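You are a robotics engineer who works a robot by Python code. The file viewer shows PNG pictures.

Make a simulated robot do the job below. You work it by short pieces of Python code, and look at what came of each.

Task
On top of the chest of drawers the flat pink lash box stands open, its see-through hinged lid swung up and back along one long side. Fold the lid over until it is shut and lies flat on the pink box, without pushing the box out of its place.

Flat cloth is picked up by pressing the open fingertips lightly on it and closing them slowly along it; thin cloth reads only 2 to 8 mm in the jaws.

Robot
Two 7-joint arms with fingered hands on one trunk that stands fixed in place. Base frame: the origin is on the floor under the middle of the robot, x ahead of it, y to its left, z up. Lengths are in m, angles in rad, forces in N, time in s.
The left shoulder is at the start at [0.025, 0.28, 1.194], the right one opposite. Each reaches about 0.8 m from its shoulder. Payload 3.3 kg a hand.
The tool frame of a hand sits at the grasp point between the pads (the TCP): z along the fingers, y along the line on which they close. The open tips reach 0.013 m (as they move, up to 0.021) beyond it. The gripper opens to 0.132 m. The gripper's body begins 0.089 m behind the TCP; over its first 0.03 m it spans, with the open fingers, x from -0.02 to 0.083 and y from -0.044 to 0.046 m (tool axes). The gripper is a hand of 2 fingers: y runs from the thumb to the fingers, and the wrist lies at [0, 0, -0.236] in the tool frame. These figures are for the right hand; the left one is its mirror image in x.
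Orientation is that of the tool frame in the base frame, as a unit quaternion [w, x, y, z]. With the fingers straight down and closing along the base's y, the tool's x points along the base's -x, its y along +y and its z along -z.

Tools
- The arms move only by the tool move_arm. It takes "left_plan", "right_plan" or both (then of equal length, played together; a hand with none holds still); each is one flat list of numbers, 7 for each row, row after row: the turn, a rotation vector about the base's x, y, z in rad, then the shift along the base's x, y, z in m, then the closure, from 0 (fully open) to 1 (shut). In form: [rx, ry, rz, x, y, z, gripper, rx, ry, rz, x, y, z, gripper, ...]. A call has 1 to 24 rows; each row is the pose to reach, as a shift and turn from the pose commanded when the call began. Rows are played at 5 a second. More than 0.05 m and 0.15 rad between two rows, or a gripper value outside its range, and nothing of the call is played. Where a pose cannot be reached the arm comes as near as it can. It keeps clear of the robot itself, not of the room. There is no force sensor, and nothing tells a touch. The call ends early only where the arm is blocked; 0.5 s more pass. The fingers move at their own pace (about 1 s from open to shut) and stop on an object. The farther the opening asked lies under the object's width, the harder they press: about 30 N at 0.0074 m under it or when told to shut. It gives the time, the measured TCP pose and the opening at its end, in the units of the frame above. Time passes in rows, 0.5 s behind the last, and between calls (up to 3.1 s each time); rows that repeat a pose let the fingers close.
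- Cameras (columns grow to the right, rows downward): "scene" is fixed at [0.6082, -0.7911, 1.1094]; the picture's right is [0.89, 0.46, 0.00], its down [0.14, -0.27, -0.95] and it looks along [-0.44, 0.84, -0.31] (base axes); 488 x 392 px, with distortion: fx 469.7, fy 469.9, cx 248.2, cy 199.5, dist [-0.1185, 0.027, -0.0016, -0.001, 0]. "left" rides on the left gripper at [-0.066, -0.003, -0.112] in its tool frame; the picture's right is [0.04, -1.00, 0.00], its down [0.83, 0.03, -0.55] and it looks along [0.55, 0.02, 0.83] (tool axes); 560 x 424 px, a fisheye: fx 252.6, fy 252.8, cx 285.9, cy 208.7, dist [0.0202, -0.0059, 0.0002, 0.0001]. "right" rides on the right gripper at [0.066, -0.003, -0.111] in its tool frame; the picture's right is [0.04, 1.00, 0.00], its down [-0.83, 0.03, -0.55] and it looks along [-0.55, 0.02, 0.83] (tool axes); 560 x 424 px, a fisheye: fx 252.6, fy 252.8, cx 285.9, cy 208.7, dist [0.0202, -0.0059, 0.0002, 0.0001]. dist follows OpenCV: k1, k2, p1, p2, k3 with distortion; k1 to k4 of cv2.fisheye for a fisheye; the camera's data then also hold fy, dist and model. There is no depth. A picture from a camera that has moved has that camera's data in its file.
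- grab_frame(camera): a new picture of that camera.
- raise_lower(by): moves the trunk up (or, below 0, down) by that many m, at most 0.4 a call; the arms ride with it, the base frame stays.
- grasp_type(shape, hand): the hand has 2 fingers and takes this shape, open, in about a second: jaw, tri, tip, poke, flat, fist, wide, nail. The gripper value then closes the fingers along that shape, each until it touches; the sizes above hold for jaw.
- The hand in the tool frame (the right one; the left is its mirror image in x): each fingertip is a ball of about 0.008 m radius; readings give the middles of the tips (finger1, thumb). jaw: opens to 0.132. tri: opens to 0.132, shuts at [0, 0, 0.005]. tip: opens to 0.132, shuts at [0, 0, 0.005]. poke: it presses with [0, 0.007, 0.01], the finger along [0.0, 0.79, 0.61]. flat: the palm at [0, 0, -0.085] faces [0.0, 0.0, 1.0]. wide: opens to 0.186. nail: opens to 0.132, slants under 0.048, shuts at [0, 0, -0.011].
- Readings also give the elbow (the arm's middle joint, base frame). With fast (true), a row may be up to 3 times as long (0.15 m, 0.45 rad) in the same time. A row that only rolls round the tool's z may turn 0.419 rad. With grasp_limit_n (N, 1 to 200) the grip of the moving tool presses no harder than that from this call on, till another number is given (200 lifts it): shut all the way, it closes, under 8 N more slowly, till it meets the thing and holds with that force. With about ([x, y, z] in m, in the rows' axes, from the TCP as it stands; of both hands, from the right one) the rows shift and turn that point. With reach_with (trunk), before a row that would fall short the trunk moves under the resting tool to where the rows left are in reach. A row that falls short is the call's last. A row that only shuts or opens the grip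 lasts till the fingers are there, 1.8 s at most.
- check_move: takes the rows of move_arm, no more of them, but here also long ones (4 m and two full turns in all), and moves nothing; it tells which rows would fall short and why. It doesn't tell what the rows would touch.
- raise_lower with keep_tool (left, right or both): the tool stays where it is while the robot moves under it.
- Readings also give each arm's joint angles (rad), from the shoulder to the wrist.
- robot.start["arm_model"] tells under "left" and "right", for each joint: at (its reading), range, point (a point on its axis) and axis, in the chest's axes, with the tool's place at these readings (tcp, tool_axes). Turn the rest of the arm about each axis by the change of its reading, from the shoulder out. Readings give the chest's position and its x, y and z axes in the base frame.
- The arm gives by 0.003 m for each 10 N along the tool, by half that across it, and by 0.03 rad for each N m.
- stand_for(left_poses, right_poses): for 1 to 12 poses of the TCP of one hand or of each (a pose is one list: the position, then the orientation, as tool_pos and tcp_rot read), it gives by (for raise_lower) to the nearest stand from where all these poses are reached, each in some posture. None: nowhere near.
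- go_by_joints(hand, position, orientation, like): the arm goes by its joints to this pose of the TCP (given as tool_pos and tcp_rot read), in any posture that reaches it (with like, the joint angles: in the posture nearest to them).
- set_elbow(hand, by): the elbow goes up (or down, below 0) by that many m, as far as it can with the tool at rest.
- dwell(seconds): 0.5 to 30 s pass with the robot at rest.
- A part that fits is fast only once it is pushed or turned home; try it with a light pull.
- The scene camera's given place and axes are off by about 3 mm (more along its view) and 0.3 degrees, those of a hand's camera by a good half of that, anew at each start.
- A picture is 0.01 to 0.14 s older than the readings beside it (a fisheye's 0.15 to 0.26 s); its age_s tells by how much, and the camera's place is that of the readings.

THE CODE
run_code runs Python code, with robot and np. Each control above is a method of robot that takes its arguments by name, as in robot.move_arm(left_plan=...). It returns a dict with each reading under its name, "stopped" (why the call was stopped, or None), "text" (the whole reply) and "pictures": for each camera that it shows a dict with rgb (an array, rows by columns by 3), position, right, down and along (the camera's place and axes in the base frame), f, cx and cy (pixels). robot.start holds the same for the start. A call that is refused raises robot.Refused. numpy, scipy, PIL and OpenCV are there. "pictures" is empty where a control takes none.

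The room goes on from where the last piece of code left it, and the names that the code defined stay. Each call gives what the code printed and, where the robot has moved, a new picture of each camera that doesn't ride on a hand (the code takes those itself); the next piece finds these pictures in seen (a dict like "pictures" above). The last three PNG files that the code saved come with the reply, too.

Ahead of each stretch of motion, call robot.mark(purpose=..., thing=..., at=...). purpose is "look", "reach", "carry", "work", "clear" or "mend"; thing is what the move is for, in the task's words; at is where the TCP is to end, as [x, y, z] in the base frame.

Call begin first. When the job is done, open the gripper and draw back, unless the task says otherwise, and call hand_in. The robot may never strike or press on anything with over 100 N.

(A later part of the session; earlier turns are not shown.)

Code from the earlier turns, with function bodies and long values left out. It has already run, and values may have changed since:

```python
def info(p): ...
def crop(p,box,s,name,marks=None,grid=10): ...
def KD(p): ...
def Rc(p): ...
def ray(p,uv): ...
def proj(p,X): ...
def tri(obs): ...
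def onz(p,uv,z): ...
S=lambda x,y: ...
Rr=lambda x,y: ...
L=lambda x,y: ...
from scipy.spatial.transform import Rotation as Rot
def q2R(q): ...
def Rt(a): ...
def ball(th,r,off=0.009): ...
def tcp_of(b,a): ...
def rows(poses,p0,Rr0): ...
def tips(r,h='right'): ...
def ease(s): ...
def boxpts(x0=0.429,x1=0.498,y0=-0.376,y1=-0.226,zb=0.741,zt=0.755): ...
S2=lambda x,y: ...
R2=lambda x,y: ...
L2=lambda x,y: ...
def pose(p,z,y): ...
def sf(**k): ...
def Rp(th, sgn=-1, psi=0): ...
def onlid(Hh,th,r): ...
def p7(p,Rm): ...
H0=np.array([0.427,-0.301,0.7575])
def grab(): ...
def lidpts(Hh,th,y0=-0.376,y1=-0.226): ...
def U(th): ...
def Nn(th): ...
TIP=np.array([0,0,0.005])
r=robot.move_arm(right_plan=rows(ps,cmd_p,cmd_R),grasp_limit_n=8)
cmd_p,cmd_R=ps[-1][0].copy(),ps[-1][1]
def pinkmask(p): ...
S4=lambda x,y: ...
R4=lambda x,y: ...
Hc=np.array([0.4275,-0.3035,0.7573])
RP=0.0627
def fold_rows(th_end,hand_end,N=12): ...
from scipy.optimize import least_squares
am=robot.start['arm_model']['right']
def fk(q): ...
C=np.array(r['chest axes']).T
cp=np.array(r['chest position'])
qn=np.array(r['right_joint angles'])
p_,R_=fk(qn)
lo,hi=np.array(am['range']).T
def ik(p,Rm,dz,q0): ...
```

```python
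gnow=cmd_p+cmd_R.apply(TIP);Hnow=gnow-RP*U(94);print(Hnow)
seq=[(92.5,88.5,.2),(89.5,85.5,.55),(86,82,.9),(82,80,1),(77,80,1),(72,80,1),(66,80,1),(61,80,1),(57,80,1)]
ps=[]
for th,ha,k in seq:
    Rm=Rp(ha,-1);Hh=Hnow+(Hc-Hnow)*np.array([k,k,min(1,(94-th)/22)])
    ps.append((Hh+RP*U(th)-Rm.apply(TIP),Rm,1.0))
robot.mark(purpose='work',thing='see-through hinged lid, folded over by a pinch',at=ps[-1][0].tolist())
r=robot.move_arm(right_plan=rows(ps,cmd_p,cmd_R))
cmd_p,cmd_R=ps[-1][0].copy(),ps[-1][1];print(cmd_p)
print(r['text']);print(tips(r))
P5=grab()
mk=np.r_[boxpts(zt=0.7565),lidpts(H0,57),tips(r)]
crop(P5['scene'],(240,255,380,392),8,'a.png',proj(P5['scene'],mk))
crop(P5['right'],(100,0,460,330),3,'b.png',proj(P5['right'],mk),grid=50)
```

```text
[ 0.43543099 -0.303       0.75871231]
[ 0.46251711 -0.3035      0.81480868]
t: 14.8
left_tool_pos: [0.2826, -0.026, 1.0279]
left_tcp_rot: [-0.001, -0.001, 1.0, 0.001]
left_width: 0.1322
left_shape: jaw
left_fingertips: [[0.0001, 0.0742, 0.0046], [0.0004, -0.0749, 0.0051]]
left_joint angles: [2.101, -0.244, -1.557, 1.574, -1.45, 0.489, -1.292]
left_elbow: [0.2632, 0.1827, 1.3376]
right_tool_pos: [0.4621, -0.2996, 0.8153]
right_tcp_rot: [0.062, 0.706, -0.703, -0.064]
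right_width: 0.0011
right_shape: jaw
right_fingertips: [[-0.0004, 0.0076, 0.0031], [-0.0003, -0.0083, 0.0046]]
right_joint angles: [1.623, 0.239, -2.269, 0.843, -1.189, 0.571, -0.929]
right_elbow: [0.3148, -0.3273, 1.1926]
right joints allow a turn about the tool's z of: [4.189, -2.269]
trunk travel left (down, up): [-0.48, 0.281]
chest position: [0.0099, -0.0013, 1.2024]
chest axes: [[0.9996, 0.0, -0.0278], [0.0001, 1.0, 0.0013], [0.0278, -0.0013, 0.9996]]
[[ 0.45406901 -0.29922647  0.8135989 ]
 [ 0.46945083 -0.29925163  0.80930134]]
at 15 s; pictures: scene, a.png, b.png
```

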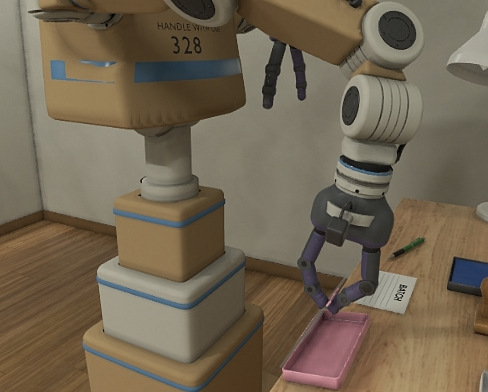

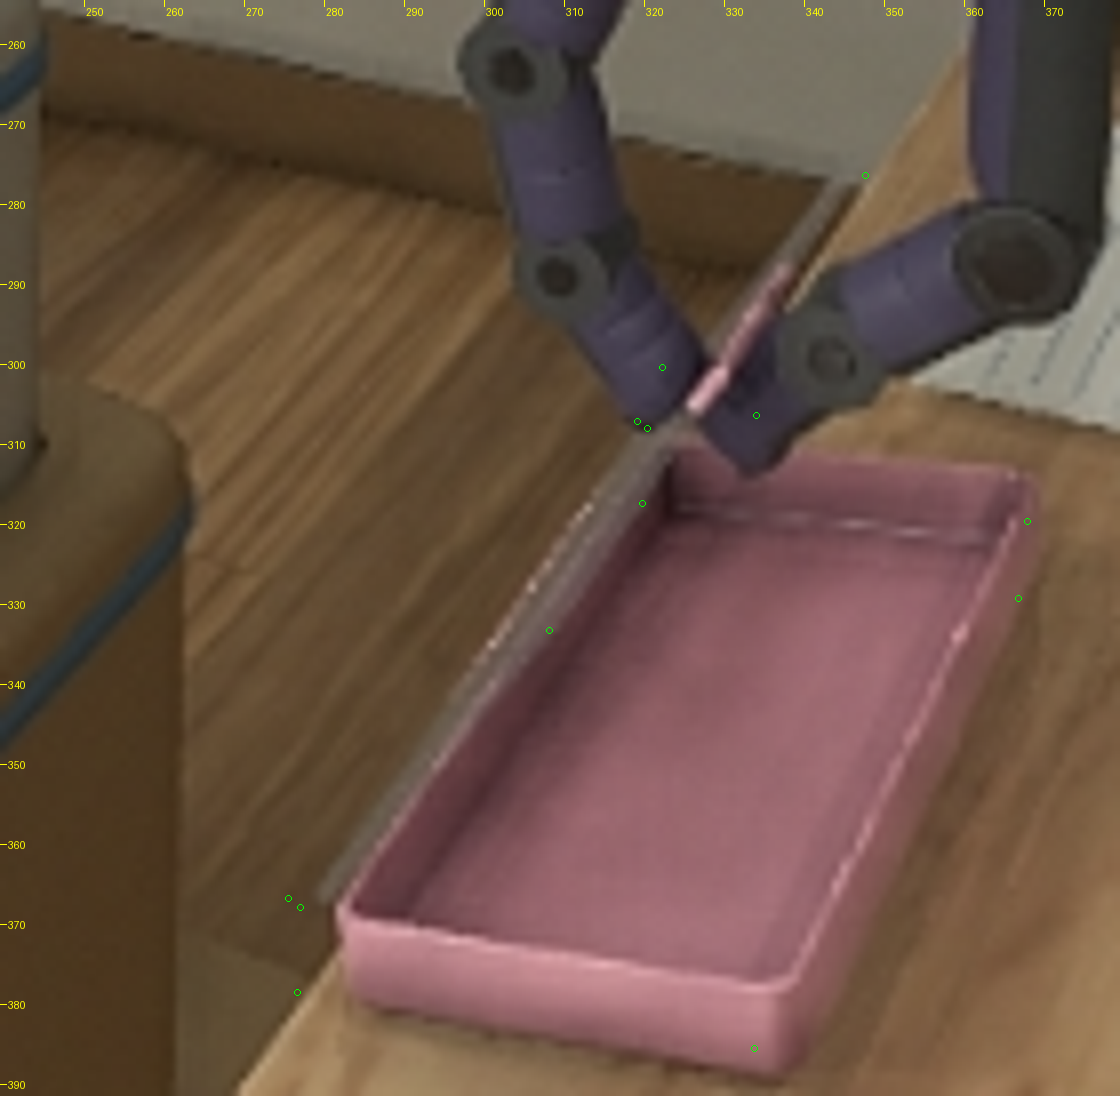

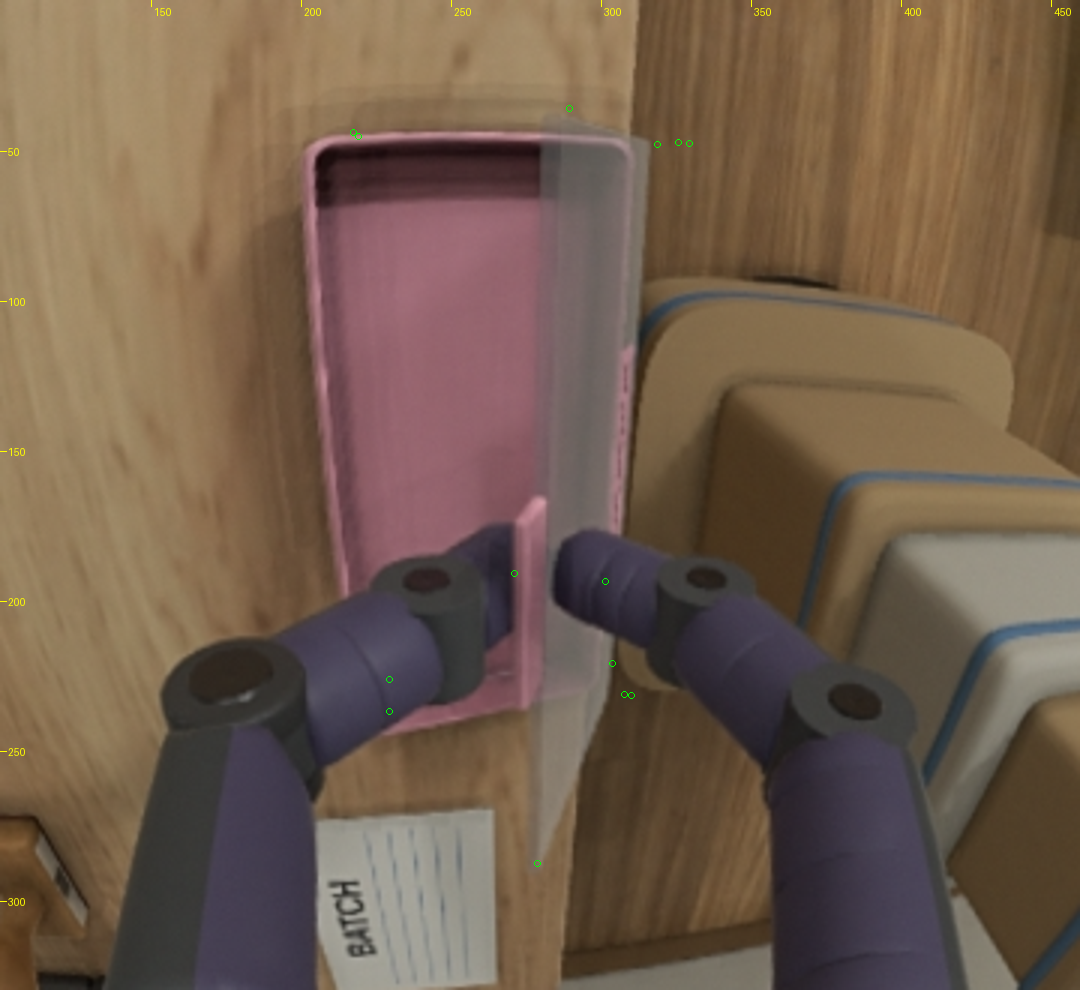

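```python
S5=lambda x,y:(P5['scene'],(240+x/8-.5,255+y/8-.5))
R5=lambda x,y:(P5['right'],(100+x/3-.5,y/3-.5))
pts={'rim hinge near':[S5(335,918),R5(634,133)],'rim free near':[S5(788,990),R5(303,134)],
'lid low near':[S5(322,900),R5(648,140)],'lid top near':[S5(515,603),R5(545,117)],'lid top far':[S5(845,172),R5(533,872)],'tab near':[S5(718,372),R5(520,516)],'tab far':[S5(790,266),R5(518,708)]}
for k,o in pts.items():
    X,e=tri(o);print(k,X.round(4),e)
print('free far',onz(*S5(1040,468),0.766))
for uv in [(311,10),(309,40),(288,300)]: print('edge',onz(P5['right'],uv,0.7415).round(4))
crop(P5['left'],(400,0,540,100),8,'c.png',proj(P5['left'],mk))
crop(P5['scene'],(265,340,355,392),12,'a.png')
```

```text
rim hinge near [ 0.4373 -0.3774  0.7575] [[1.7, 0.8], [3.4, -0.3]]
rim free near [ 0.5045 -0.3764  0.7693] [[2.1, -0.0], [3.8, -1.5]]
lid low near [ 0.4345 -0.3761  0.7588] [[1.7, 0.8], [3.3, -0.2]]
lid top near [ 0.4638 -0.3754  0.8177] [[4.0, 1.1], [10.9, -1.9]]
lid top far [ 0.4642 -0.2292  0.8185] [[1.7, -0.7], [2.8, -2.4]]
tab near [ 0.4702 -0.3196  0.8275] [[1.1, 0.1], [2.7, -0.8]]
tab far [ 0.4702 -0.2852  0.8285] [[1.0, -0.1], [2.1, -1.0]]
free far [ 0.49868824 -0.22353666  0.766     ]
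edge [ 0.4365 -0.4033  0.7415]
edge [ 0.4366 -0.3808  0.7415]
edge [ 0.438  -0.1033  0.7415]
at 15 s; pictures: c.png, a.png
```

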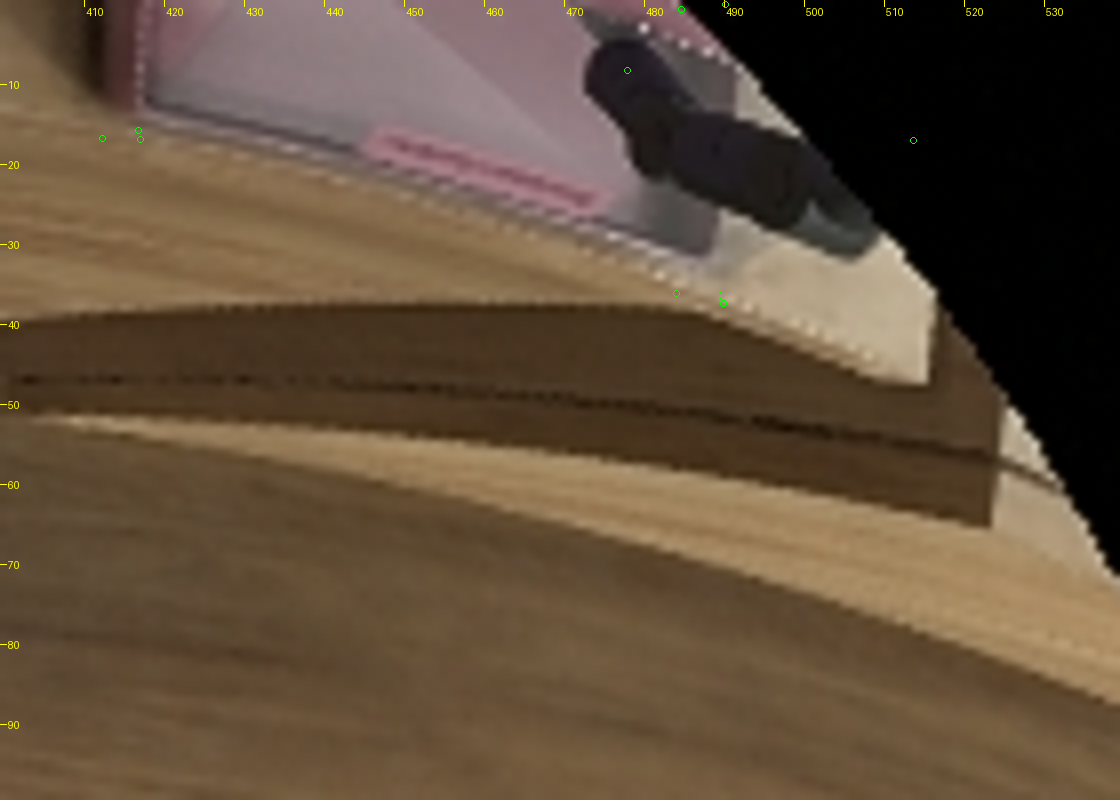

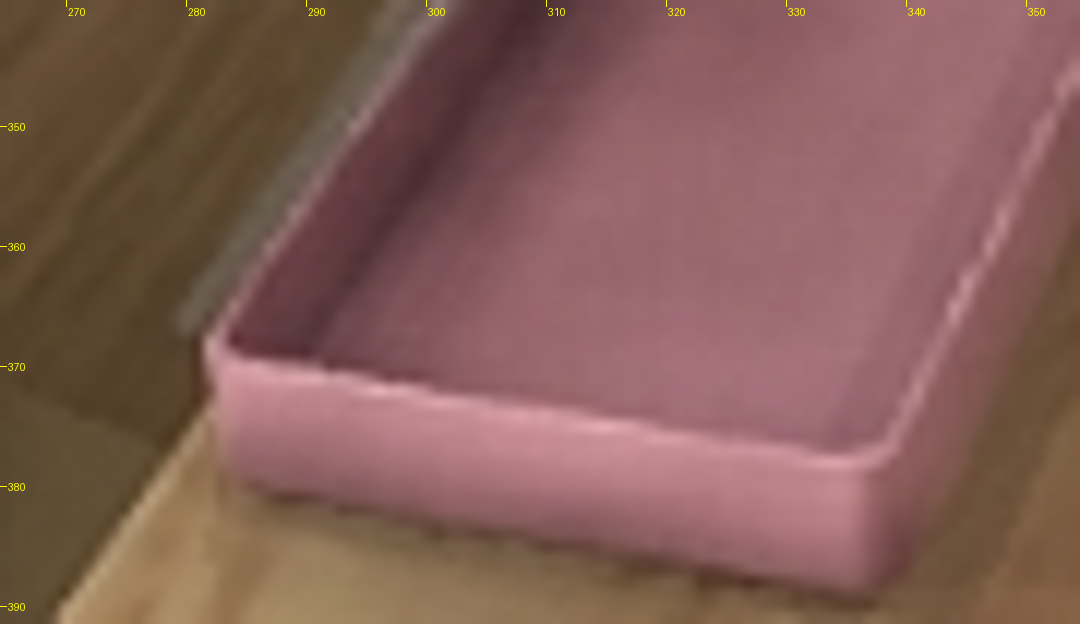

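```python
P5=grab()
for uv in [(311,10),(309,40)]: print('edge',onz(P5['right'],uv,0.7415).round(4))
print(info(P5['right']))
crop(P5['scene'],(240,255,380,392),8,'a.png')
crop(P5['right'],(170,20,350,310),4,'b.png',grid=50)
```

```text
edge [ 0.4365 -0.4033  0.7415]
edge [ 0.4366 -0.3808  0.7415]
{'position': [0.4852, -0.3657, 0.9248], 'right': [-0.9833, -0.0433, 0.1769], 'down': [0.0626, 0.8316, 0.5519], 'along': [-0.1709, 0.5538, -0.8149], 'f': 252.6, 'cx': 285.9, 'cy': 208.7, 'fy': 252.8, 'dist': [0.0202, -0.0059, 0.0002, 0.0001], 'model': 'fisheye', 'age_s': 0.219}
at 15 s; pictures: a.png, b.png
```

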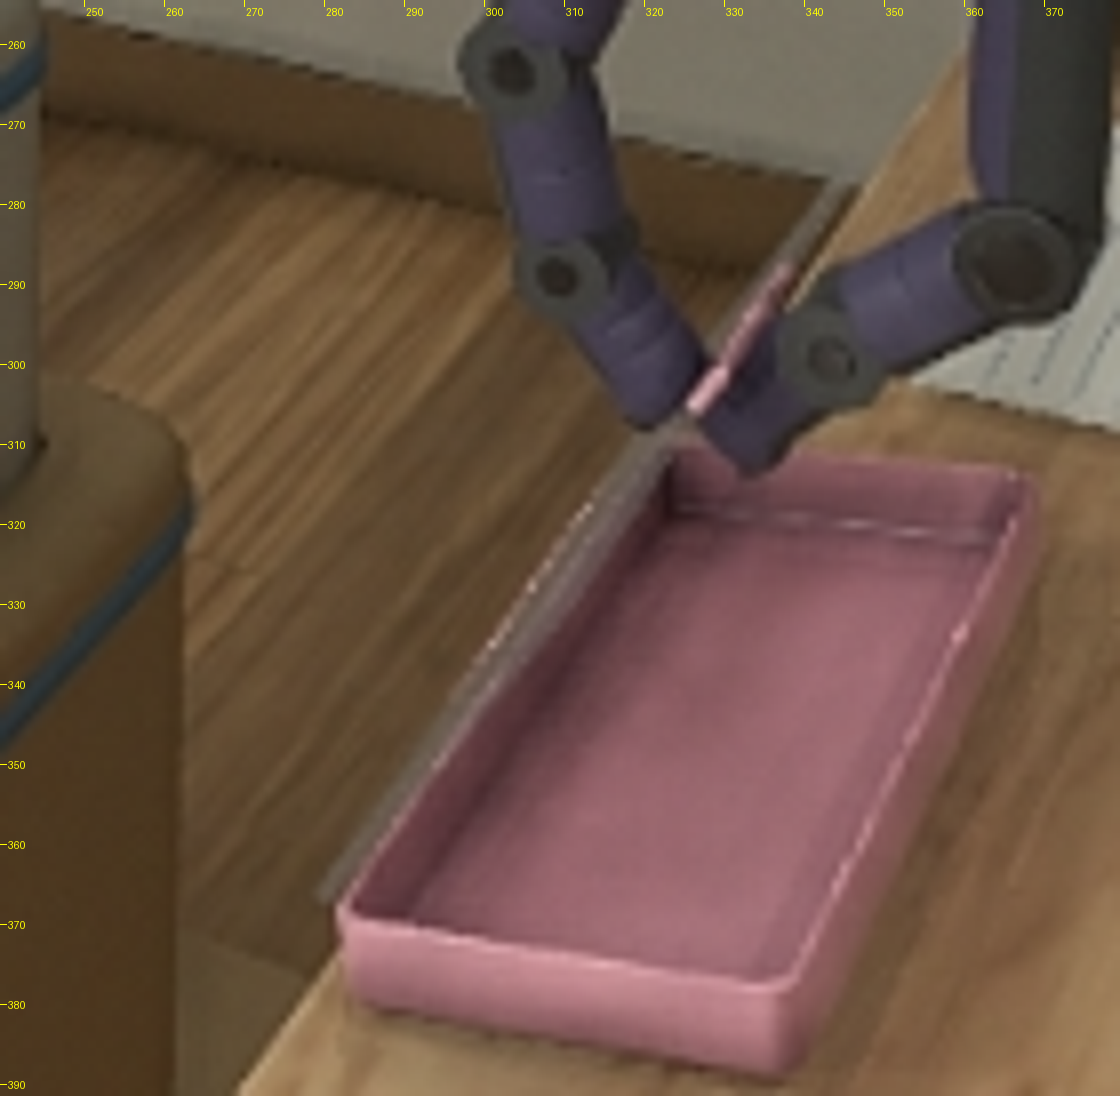

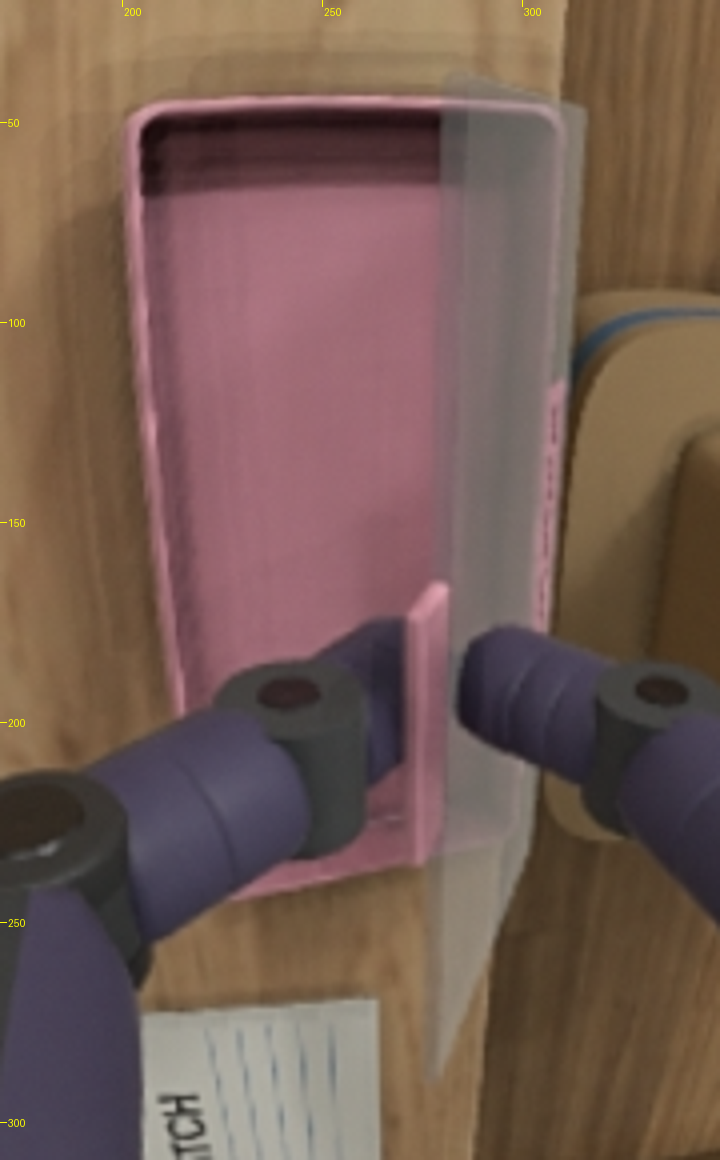

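```python
def f1(g): return np.array([0,0.008+0.066*(1-g),0.005])
def by_f1(x,z,ha,g,y=-0.3035):
    Rm=Rp(ha,-1);return (np.array([x,y,z])-Rm.apply(f1(g)),Rm,g)
ps=[(cmd_p,cmd_R,0.7)]
ps+=[by_f1(0.439,0.818,82,0.62),by_f1(0.450,0.825,86,0.56),by_f1(0.463,0.835,91,0.55),by_f1(0.475,0.841,95,0.55),by_f1(0.481,0.842,97,0.55)]
for p,Rm,g in ps: print((p+Rm.apply(f1(g))).round(3),(p+Rm.apply(f1(g)*[1,-1,1])).round(3))
ck=robot.check_move(right_plan=rows(ps,cmd_p,cmd_R))['text'];print(ck)
assert 'every row' in ck
robot.mark(purpose='reach',thing='tab of the see-through lid, to press it down',at=ps[-1][0].tolist())
r=robot.move_arm(right_plan=rows(ps,cmd_p,cmd_R))
cmd_p,cmd_R=ps[-1][0].copy(),ps[-1][1];print(cmd_p)
print(r['text']);print(tips(r))
P6=grab()
mk=np.r_[boxpts(zt=0.7565),tips(r)]
crop(P6['scene'],(260,255,410,392),7,'a.png',proj(P6['scene'],mk))
crop(P6['right'],(160,0,520,330),3,'b.png',proj(P6['right'],mk),grid=50)
```

```text
[ 0.434 -0.304  0.815] [ 0.489 -0.304  0.805]
[ 0.439 -0.304  0.818] [ 0.505 -0.304  0.809]
[ 0.45  -0.304  0.825] [ 0.524 -0.304  0.82 ]
[ 0.463 -0.304  0.835] [ 0.538 -0.304  0.836]
[ 0.475 -0.304  0.841] [ 0.55  -0.304  0.848]
[ 0.481 -0.304  0.842] [ 0.556 -0.304  0.851]
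every row is in reach
right fingertips at the last pose, as now bent (base frame): [[0.51, -0.301, 0.847], [0.525, -0.301, 0.849]]
[ 0.51780964 -0.3035      0.85155721]
t: 17.9
left_tool_pos: [0.2826, -0.0259, 1.028]
left_tcp_rot: [-0.001, -0.001, 1.0, 0.001]
left_width: 0.1322
left_shape: jaw
left_fingertips: [[0.0001, 0.0742, 0.0046], [0.0004, -0.0749, 0.0051]]
left_joint angles: [2.101, -0.243, -1.557, 1.576, -1.45, 0.489, -1.29]
left_elbow: [0.2632, 0.1827, 1.3376]
right_tool_pos: [0.5158, -0.3018, 0.8505]
right_tcp_rot: [0.044, -0.705, 0.707, -0.04]
right_width: 0.0589
right_shape: jaw
right_fingertips: [[-0.0005, 0.0369, 0.0048], [0.0001, -0.0381, 0.0035]]
right_joint angles: [1.723, 0.436, -2.105, 1.169, -1.07, 0.206, -0.782]
right_elbow: [0.2999, -0.379, 1.224]
right joints allow a turn about the tool's z of: [4.014, -2.443]
trunk travel left (down, up): [-0.48, 0.281]
chest position: [0.0098, -0.0017, 1.2024]
chest axes: [[0.9996, 0.0, -0.0277], [0.0, 1.0, 0.0016], [0.0277, -0.0016, 0.9996]]
[[ 0.47973077 -0.30115716  0.84136229]
 [ 0.55404586 -0.30200117  0.85154097]]
at 18 s; pictures: scene, a.png, b.png
```

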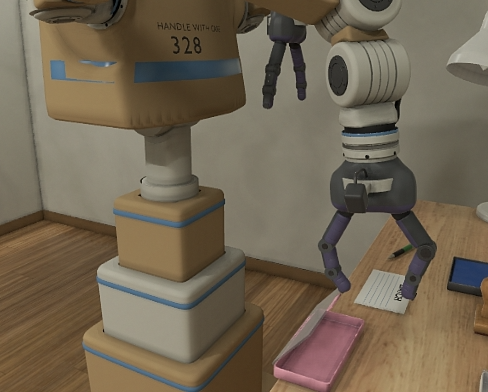

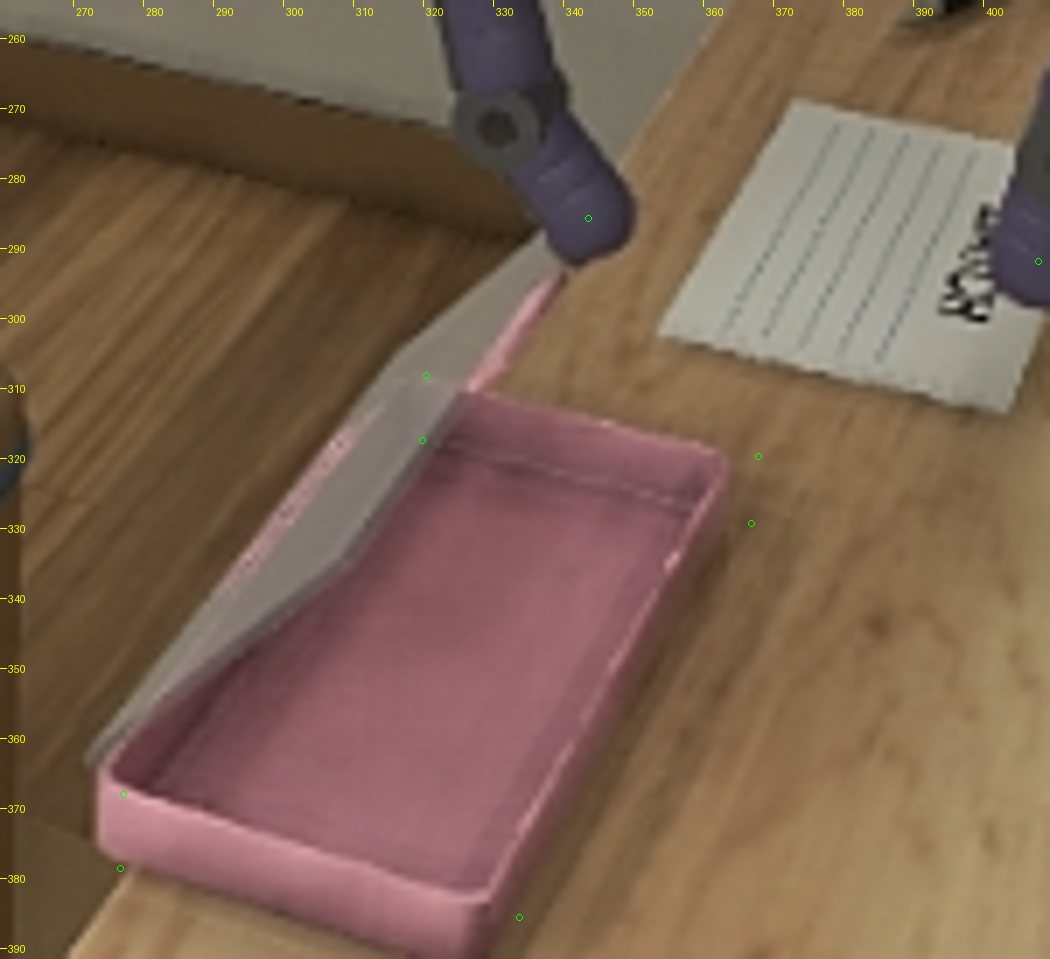

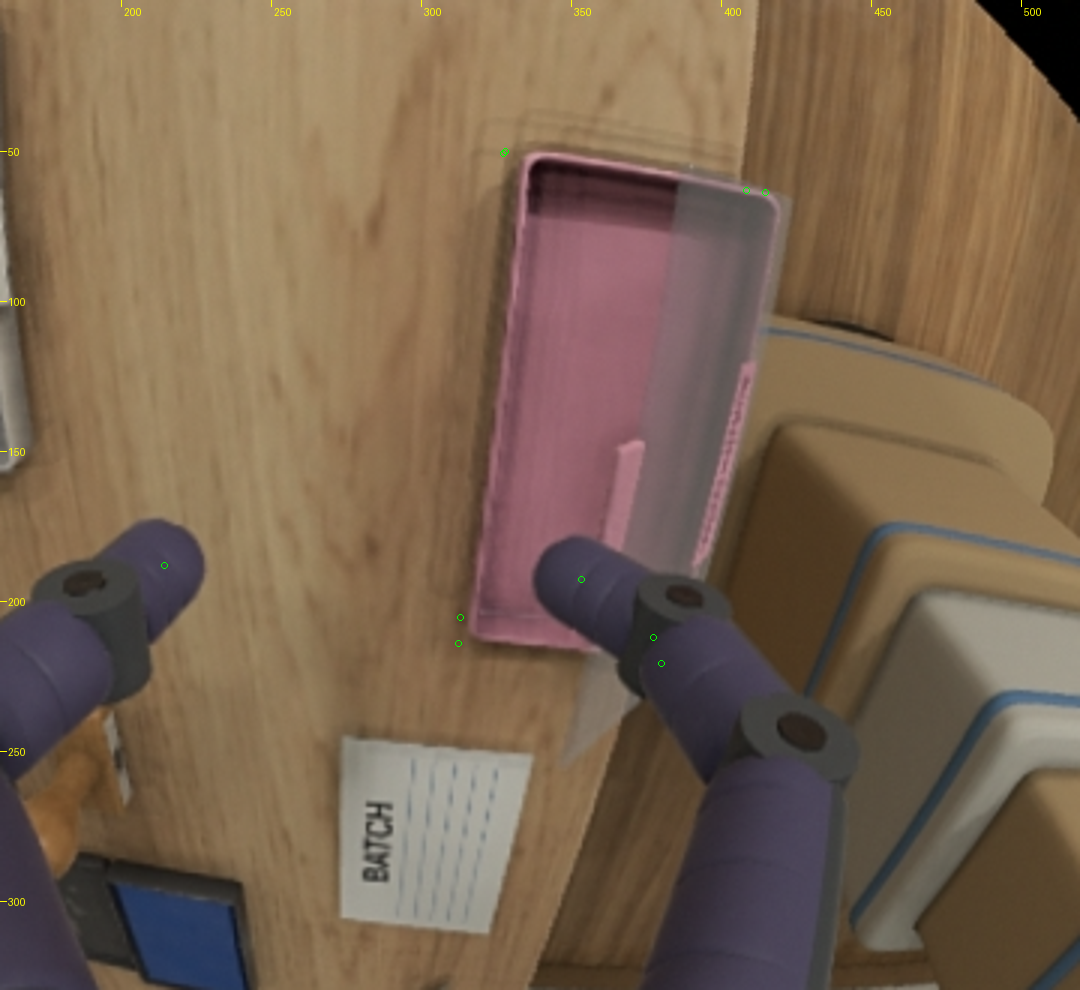

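```python
S6=lambda x,y:(P6['scene'],(260+x/7-.5,255+y/7-.5))
R6=lambda x,y:(P6['right'],(160+x/3-.5,y/3-.5))
pts={'rim hinge near':[S6(95,783),R6(782,194)],'rim free near':[S6(488,903),R6(525,148)],'rim free far':[S6(735,452),R6(468,640)],
'lid low near':[S6(85,762),R6(792,200)],'lid top near':[S6(345,566),R6(684,165)],'tab near':[S6(490,380),R6(619,445)],'tab base near':[S6(468,390),R6(643,440)]}
for k,o in pts.items():
    X,e=tri(o);print(k,X.round(4),e)
for o,nw in zip([S(305,903),S(755,1043),S(1025,524)],[S6(95,783),S6(488,903),S6(735,452)]): print(onz(*o,0.7565).round(4),(onz(*nw,0.7565)-onz(*o,0.7565)).round(4))
for uv in [(411.5,5),(407,55),(340,320)]: print('edge',onz(P6['right'],uv,0.7415).round(4))
print('tip',tri([(P6['scene'],(260+585/7-.5,255+214/7-.5)),R6(578,578)]))
crop(P6['scene'],(300,265,370,345),14,'a.png')
```

```text
rim hinge near [ 0.4244 -0.3767  0.7575] [[0.2, 0.1], [0.3, 0.0]]
rim free near [ 0.4931 -0.3773  0.7586] [[0.1, 0.0], [0.1, -0.0]]
rim free far [ 0.4945 -0.2292  0.7584] [[0.5, -0.0], [0.7, -0.1]]
lid low near [ 0.4222 -0.3756  0.7601] [[0.3, 0.2], [0.5, 0.1]]
lid top near [ 0.4659 -0.3758  0.8127] [[0.4, 0.2], [0.9, 0.0]]
tab near [ 0.4709 -0.3193  0.8168] [[0.9, 0.3], [1.8, 0.0]]
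tab base near [ 0.4665 -0.3201  0.8144] [[0.2, 0.1], [0.3, 0.0]]
[ 0.4291 -0.3748  0.7565] [-0.0055 -0.0007  0.    ]
[ 0.4977 -0.3748  0.7565] [-0.0054 -0.0001  0.    ]
[ 0.4978 -0.2269  0.7565] [-0.0045  0.0004  0.    ]
edge [ 0.4317 -0.4277  0.7415]
edge [ 0.4313 -0.3827  0.7415]
edge [ 0.4315 -0.0164  0.7415]
tip (array([ 0.47993697, -0.30208153,  0.84247815]), [[0.5, 0.1], [1.2, -0.0]])
at 18 s; pictures: a.png
```

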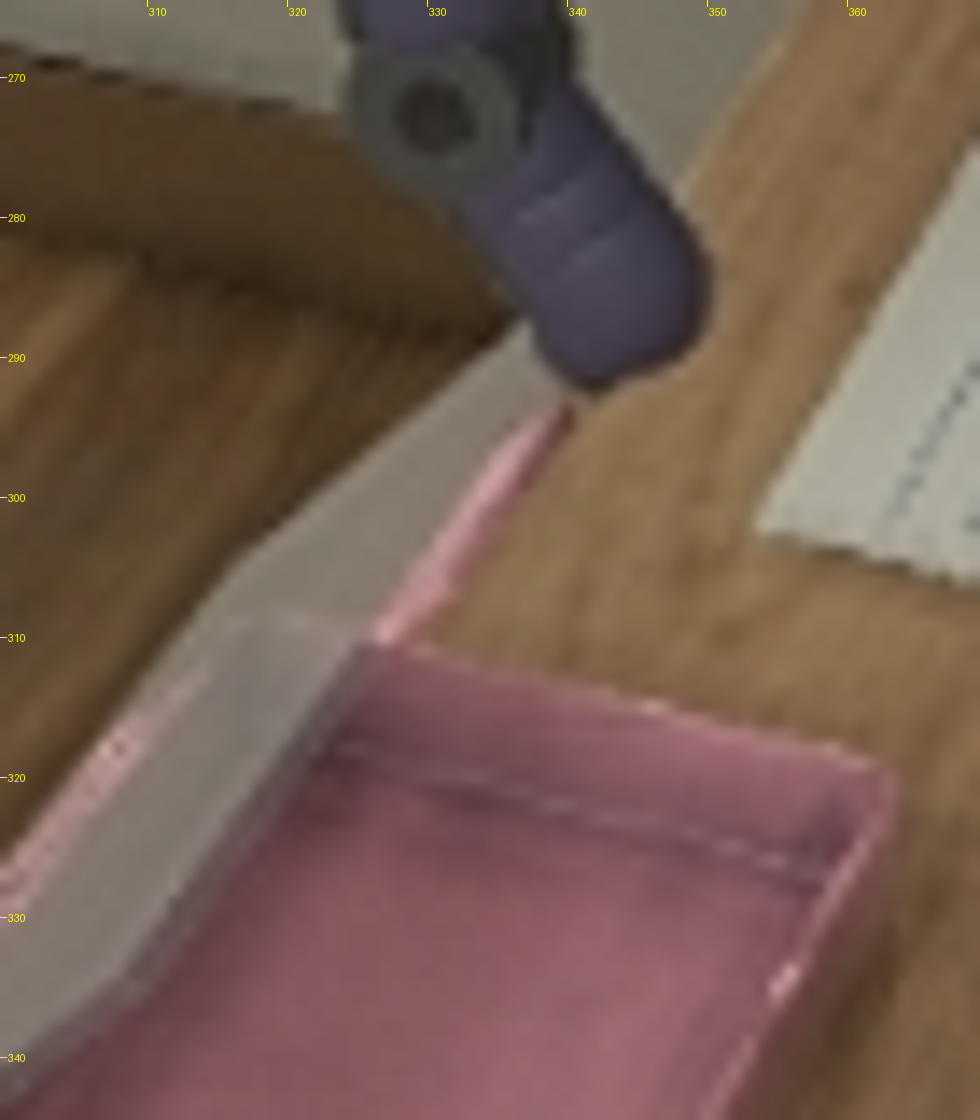

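```python
path=[(0.475,0.838),(0.469,0.831),(0.469,0.825),(0.475,0.8205),(0.481,0.8145),(0.486,0.8075),(0.4895,0.7995),(0.4905,0.791),(0.4905,0.783),(0.4905,0.776),(0.4905,0.771),(0.4905,0.768)]
ps=[by_f1(x,z,97,0.55) for x,z in path]
ck=robot.check_move(right_plan=rows(ps,cmd_p,cmd_R))['text'];print(ck)
assert 'every row' in ck
robot.mark(purpose='work',thing='see-through hinged lid, pressed down onto the pink box',at=ps[-1][0].tolist())
r=robot.move_arm(right_plan=rows(ps,cmd_p,cmd_R))
cmd_p,cmd_R=ps[-1][0].copy(),ps[-1][1];print(cmd_p)
print(r['text']);print(tips(r))
P7=grab()
mk=np.r_[boxpts(zt=0.7565),tips(r)]
crop(P7['scene'],(260,280,390,392),8,'a.png',proj(P7['scene'],mk))
crop(P7['right'],(200,0,520,330),3,'b.png',proj(P7['right'],mk),grid=50)
```

```text
every row is in reach
right fingertips at the last pose, as now bent (base frame): [[0.49, -0.301, 0.768], [0.564, -0.301, 0.779]]
[ 0.52730964 -0.3035      0.77755721]
t: 20.6
left_tool_pos: [0.2824, -0.026, 1.0281]
left_tcp_rot: [-0.001, -0.001, 1.0, 0.001]
left_width: 0.1322
left_shape: jaw
left_fingertips: [[0.0001, 0.0742, 0.0046], [0.0004, -0.0749, 0.0051]]
left_joint angles: [2.101, -0.243, -1.557, 1.576, -1.45, 0.489, -1.29]
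left_elbow: [0.2632, 0.1827, 1.3376]
right_tool_pos: [0.5251, -0.302, 0.7788]
right_tcp_rot: [0.045, -0.705, 0.706, -0.04]
right_width: 0.0589
right_shape: jaw
right_fingertips: [[-0.0005, 0.0369, 0.0048], [0.0001, -0.0381, 0.0035]]
right_joint angles: [1.536, 0.339, -2.152, 0.927, -0.937, 0.223, -0.855]
right_elbow: [0.3046, -0.3544, 1.1704]
right joints allow a turn about the tool's z of: [6.283, -2.443]
trunk travel left (down, up): [-0.48, 0.281]
chest position: [0.0097, -0.0016, 1.2024]
chest axes: [[0.9996, 0.0, -0.0276], [0.0, 1.0, 0.0015], [0.0276, -0.0015, 0.9996]]
[[ 0.48904362 -0.30139872  0.76960894]
 [ 0.56334451 -0.3021456   0.7798982 ]]
at 21 s; pictures: scene, a.png, b.png
```

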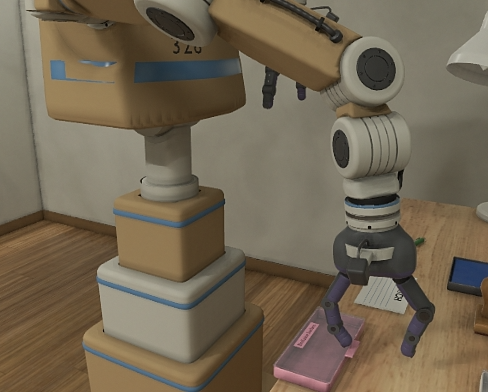

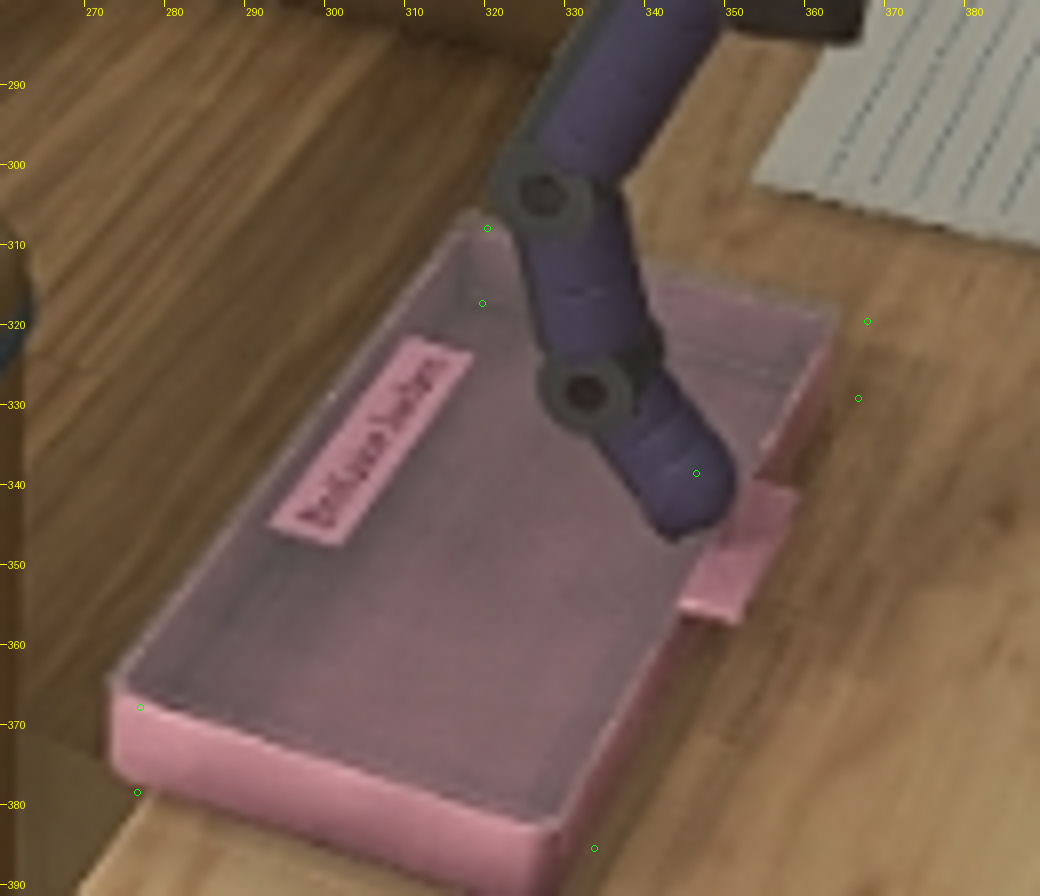

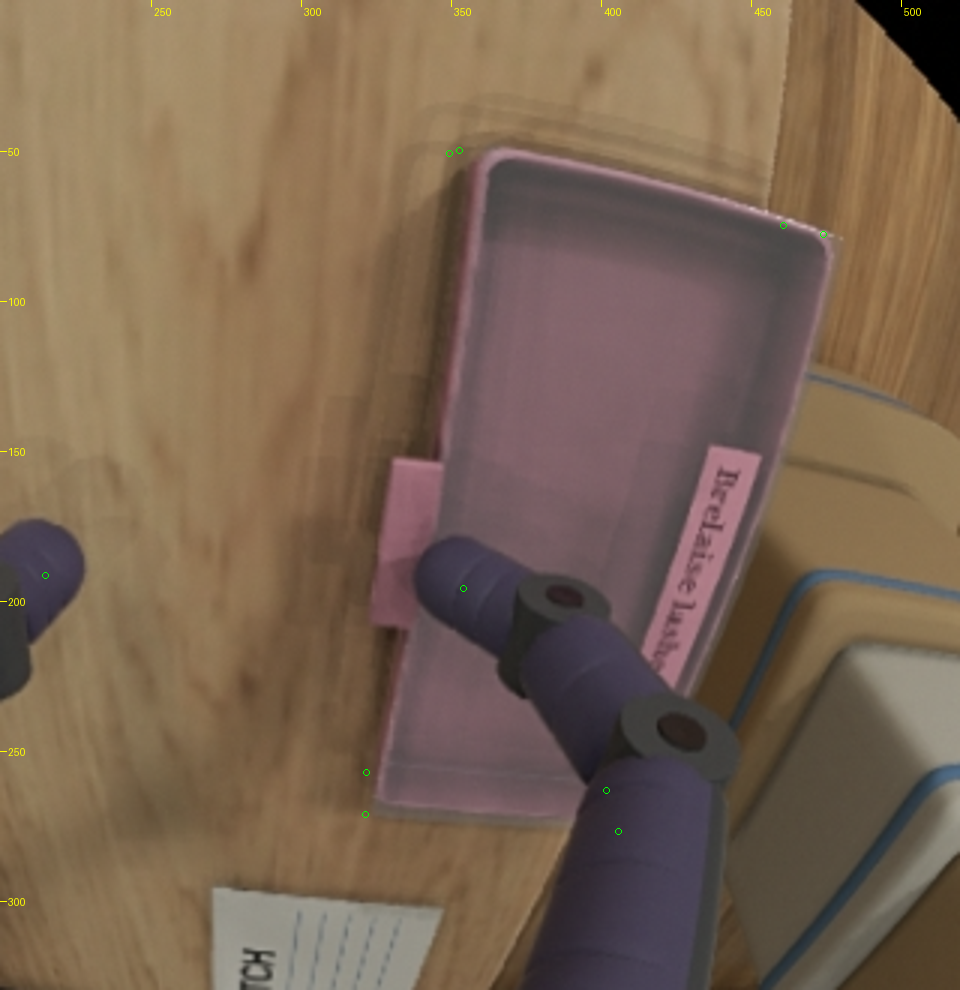

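```python
S7=lambda x,y:(P7['scene'],(260+x/8-.5,280+y/8-.5))
R7=lambda x,y:(P7['right'],(200+x/3-.5,y/3-.5))
pts={'tab near':[S7(738,620),R7(393,458)],'tab far':[S7(797,489),R7(371,624)],'tab base near':[S7(680,605),R7(443,462)],'label near hinge':[S7(268,527),R7(762,455)],'label near':[S7(341,546),R7(710,445)],'lid hinge corner':[S7(108,680),R7(842,238)],'lid far corner':[S7(838,312),R7(373,811)]}
for k,o in pts.items():
    X,e=tri(o);print(k,X.round(4),e)
crop(P7['scene'],(268,350,358,392),12,'a.png')
crop(P7['scene'],(335,305,375,365),16,'b.png')
```

```text
tab near [ 0.5033 -0.3216  0.7602] [[0.7, 0.1], [1.6, -0.2]]
tab far [ 0.5032 -0.2876  0.7625] [[1.0, 0.0], [2.1, -0.4]]
tab base near [ 0.4942 -0.3217  0.76  ] [[0.7, 0.2], [1.5, -0.1]]
label near hinge [ 0.4315 -0.332   0.7599] [[0.7, 0.7], [1.9, 0.9]]
label near [ 0.4437 -0.3322  0.7605] [[0.8, 0.7], [2.0, 0.8]]
lid hinge corner [ 0.4248 -0.3763  0.759 ] [[0.7, 0.8], [2.1, 0.9]]
lid far corner [ 0.4961 -0.2362  0.7639] [[0.9, -0.1], [1.7, -0.5]]
at 21 s; pictures: a.png, b.png
```

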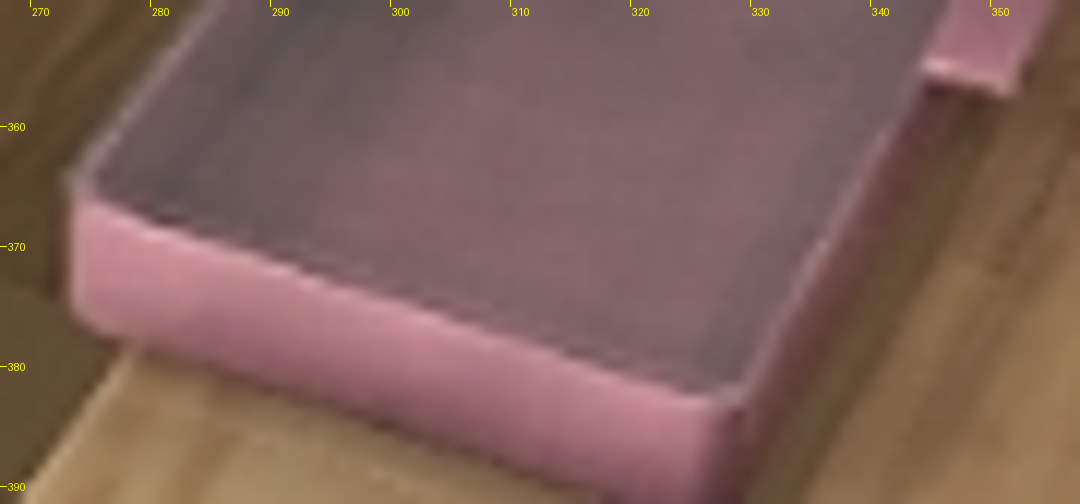

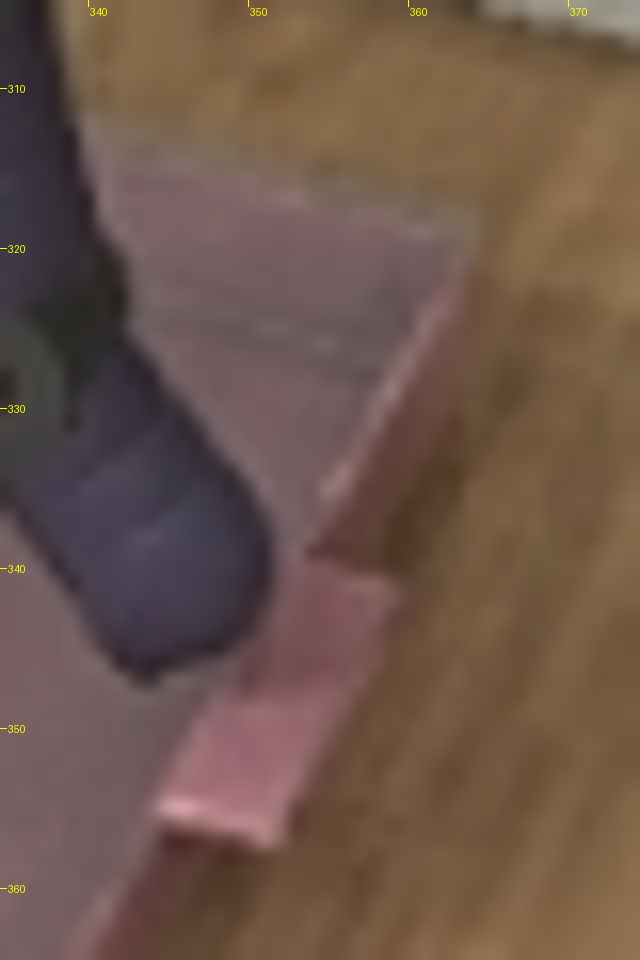

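```python
ps=[by_f1(0.4905,0.7662,97,0.55),by_f1(0.4905,0.765,97,0.55)]
robot.mark(purpose='work',thing='see-through hinged lid, pressed home',at=ps[-1][0].tolist())
r=robot.move_arm(right_plan=rows(ps,cmd_p,cmd_R))
cmd_p,cmd_R=ps[-1][0].copy(),ps[-1][1];print(cmd_p)
print(r['text']);print(tips(r))
P8=grab()
crop(P8['scene'],(268,350,358,392),12,'a.png')
crop(P8['scene'],(335,305,375,365),16,'b.png')
```

```text
[ 0.52730964 -0.3035      0.77455721]
t: 21.4
left_tool_pos: [0.2824, -0.0258, 1.028]
left_tcp_rot: [-0.001, -0.001, 1.0, 0.001]
left_width: 0.1322
left_shape: jaw
left_fingertips: [[0.0001, 0.0742, 0.0046], [0.0004, -0.0749, 0.0051]]
left_joint angles: [2.101, -0.243, -1.559, 1.574, -1.45, 0.489, -1.293]
left_elbow: [0.2632, 0.1827, 1.3376]
right_tool_pos: [0.5248, -0.3013, 0.7761]
right_tcp_rot: [0.043, -0.705, 0.707, -0.039]
right_width: 0.0584
right_shape: jaw
right_fingertips: [[-0.0005, 0.0369, 0.0048], [0.0002, -0.0383, 0.0053]]
right_joint angles: [1.532, 0.33, -2.155, 0.911, -0.939, 0.232, -0.859]
right_elbow: [0.3058, -0.3537, 1.17]
right joints allow a turn about the tool's z of: [6.283, -2.443]
trunk travel left (down, up): [-0.48, 0.281]
chest position: [0.0096, -0.0014, 1.2019]
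chest axes: [[0.9996, 0.0, -0.0272], [0.0, 1.0, 0.0013], [0.0272, -0.0013, 0.9996]]
[[ 0.48870512 -0.30065741  0.76706416]
 [ 0.56345543 -0.30159163  0.77526769]]
at 21 s; pictures: scene, a.png, b.png
```

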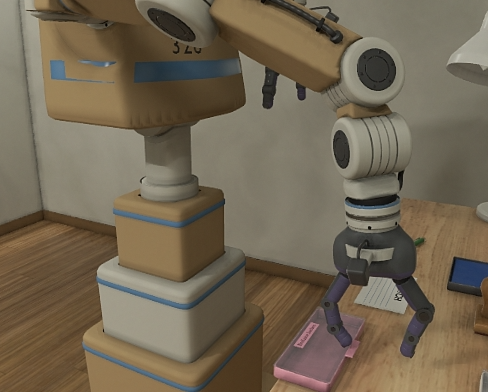

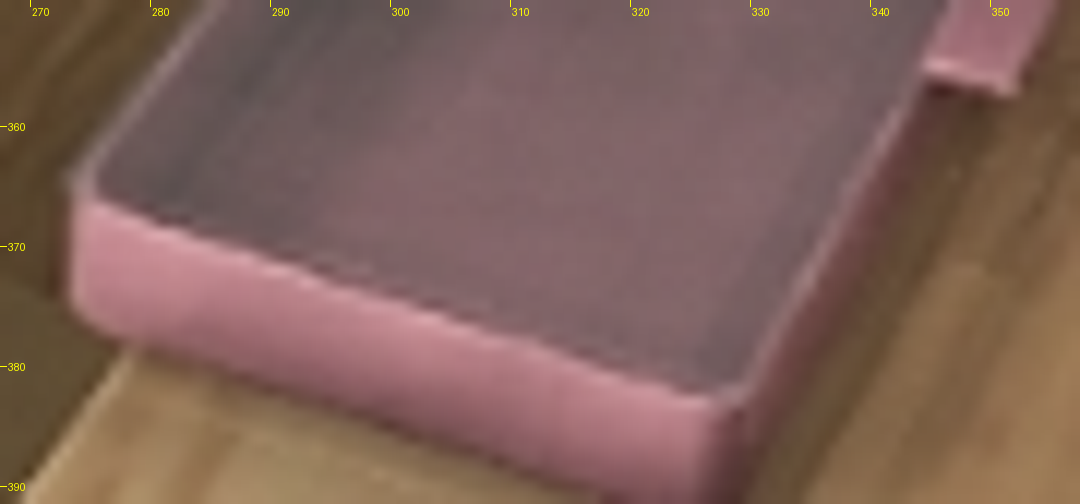

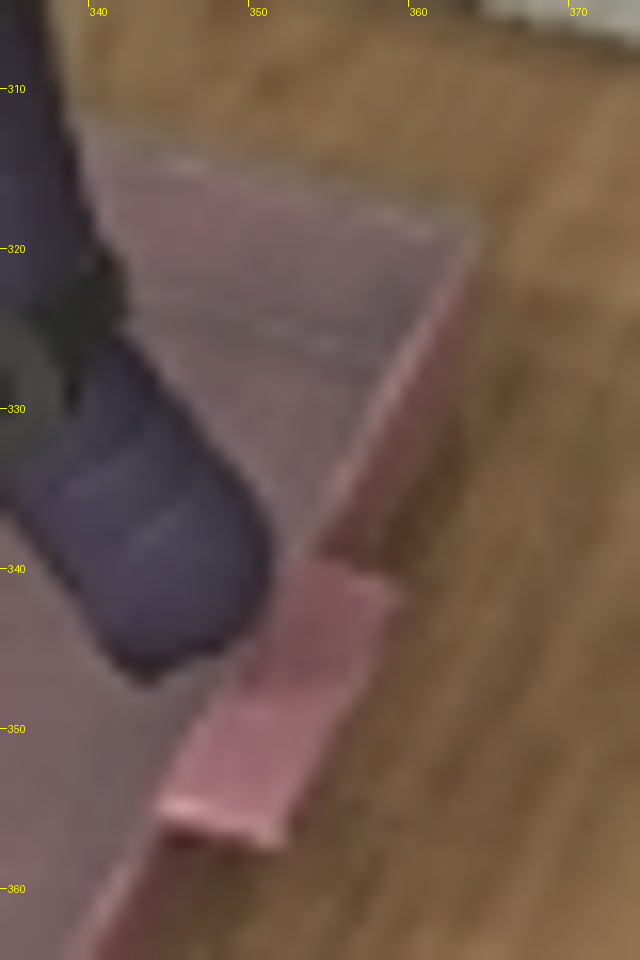

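```python
off=[(0,0.006,0.55),(0,0.02,0.55),(-0.008,0.045,0.4),(-0.026,0.073,0.2),(-0.052,0.098,0),(-0.08,0.118,0),(-0.103,0.131,0),(-0.115,0.137,0)]
ps=[(cmd_p+np.array([dx,0,dz]),Rp(97+i*0.8,-1),g) for i,(dx,dz,g) in enumerate(off)]
ck=robot.check_move(right_plan=rows(ps,cmd_p,cmd_R))['text'];print(ck)
assert 'every row' in ck
robot.mark(purpose='clear',thing='pink lash box',at=ps[-1][0].tolist())
r=robot.move_arm(right_plan=rows(ps,cmd_p,cmd_R))
cmd_p,cmd_R=ps[-1][0].copy(),ps[-1][1]
print(r['text'])
P9=grab()
crop(P9['scene'],(260,280,390,392),8,'a.png',proj(P9['scene'],boxpts(zt=0.7565)))
crop(P9['right'],(0,0,560,424),2,'b.png',grid=50)
```

```text
every row is in reach
right fingertips at the last pose, as now bent (base frame): [[0.376, -0.301, 0.899], [0.449, -0.301, 0.915]]
t: 23.5
left_tool_pos: [0.2827, -0.0257, 1.028]
left_tcp_rot: [-0.002, -0.001, 1.0, 0.001]
left_width: 0.1322
left_shape: jaw
left_fingertips: [[0.0001, 0.0742, 0.0046], [0.0004, -0.0749, 0.0051]]
left_joint angles: [2.108, -0.239, -1.555, 1.571, -1.454, 0.497, -1.297]
left_elbow: [0.2643, 0.1852, 1.3383]
right_tool_pos: [0.4099, -0.3032, 0.9123]
right_tcp_rot: [0.08, -0.703, 0.703, -0.078]
right_width: 0.1321
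right_shape: jaw
right_fingertips: [[-0.0002, 0.0742, 0.0064], [0.0001, -0.075, 0.0048]]
right_joint angles: [1.95, 0.782, -2.023, 2.018, -1.204, -0.072, -0.368]
right_elbow: [0.2423, -0.4696, 1.2647]
right joints allow a turn about the tool's z of: [3.316, -2.618]
trunk travel left (down, up): [-0.48, 0.281]
chest position: [0.0082, -0.0026, 1.2003]
chest axes: [[0.9996, 0.0, -0.0279], [0.0, 1.0, 0.0017], [0.0279, -0.0017, 0.9996]]
at 23 s; pictures: scene, a.png, b.png
```

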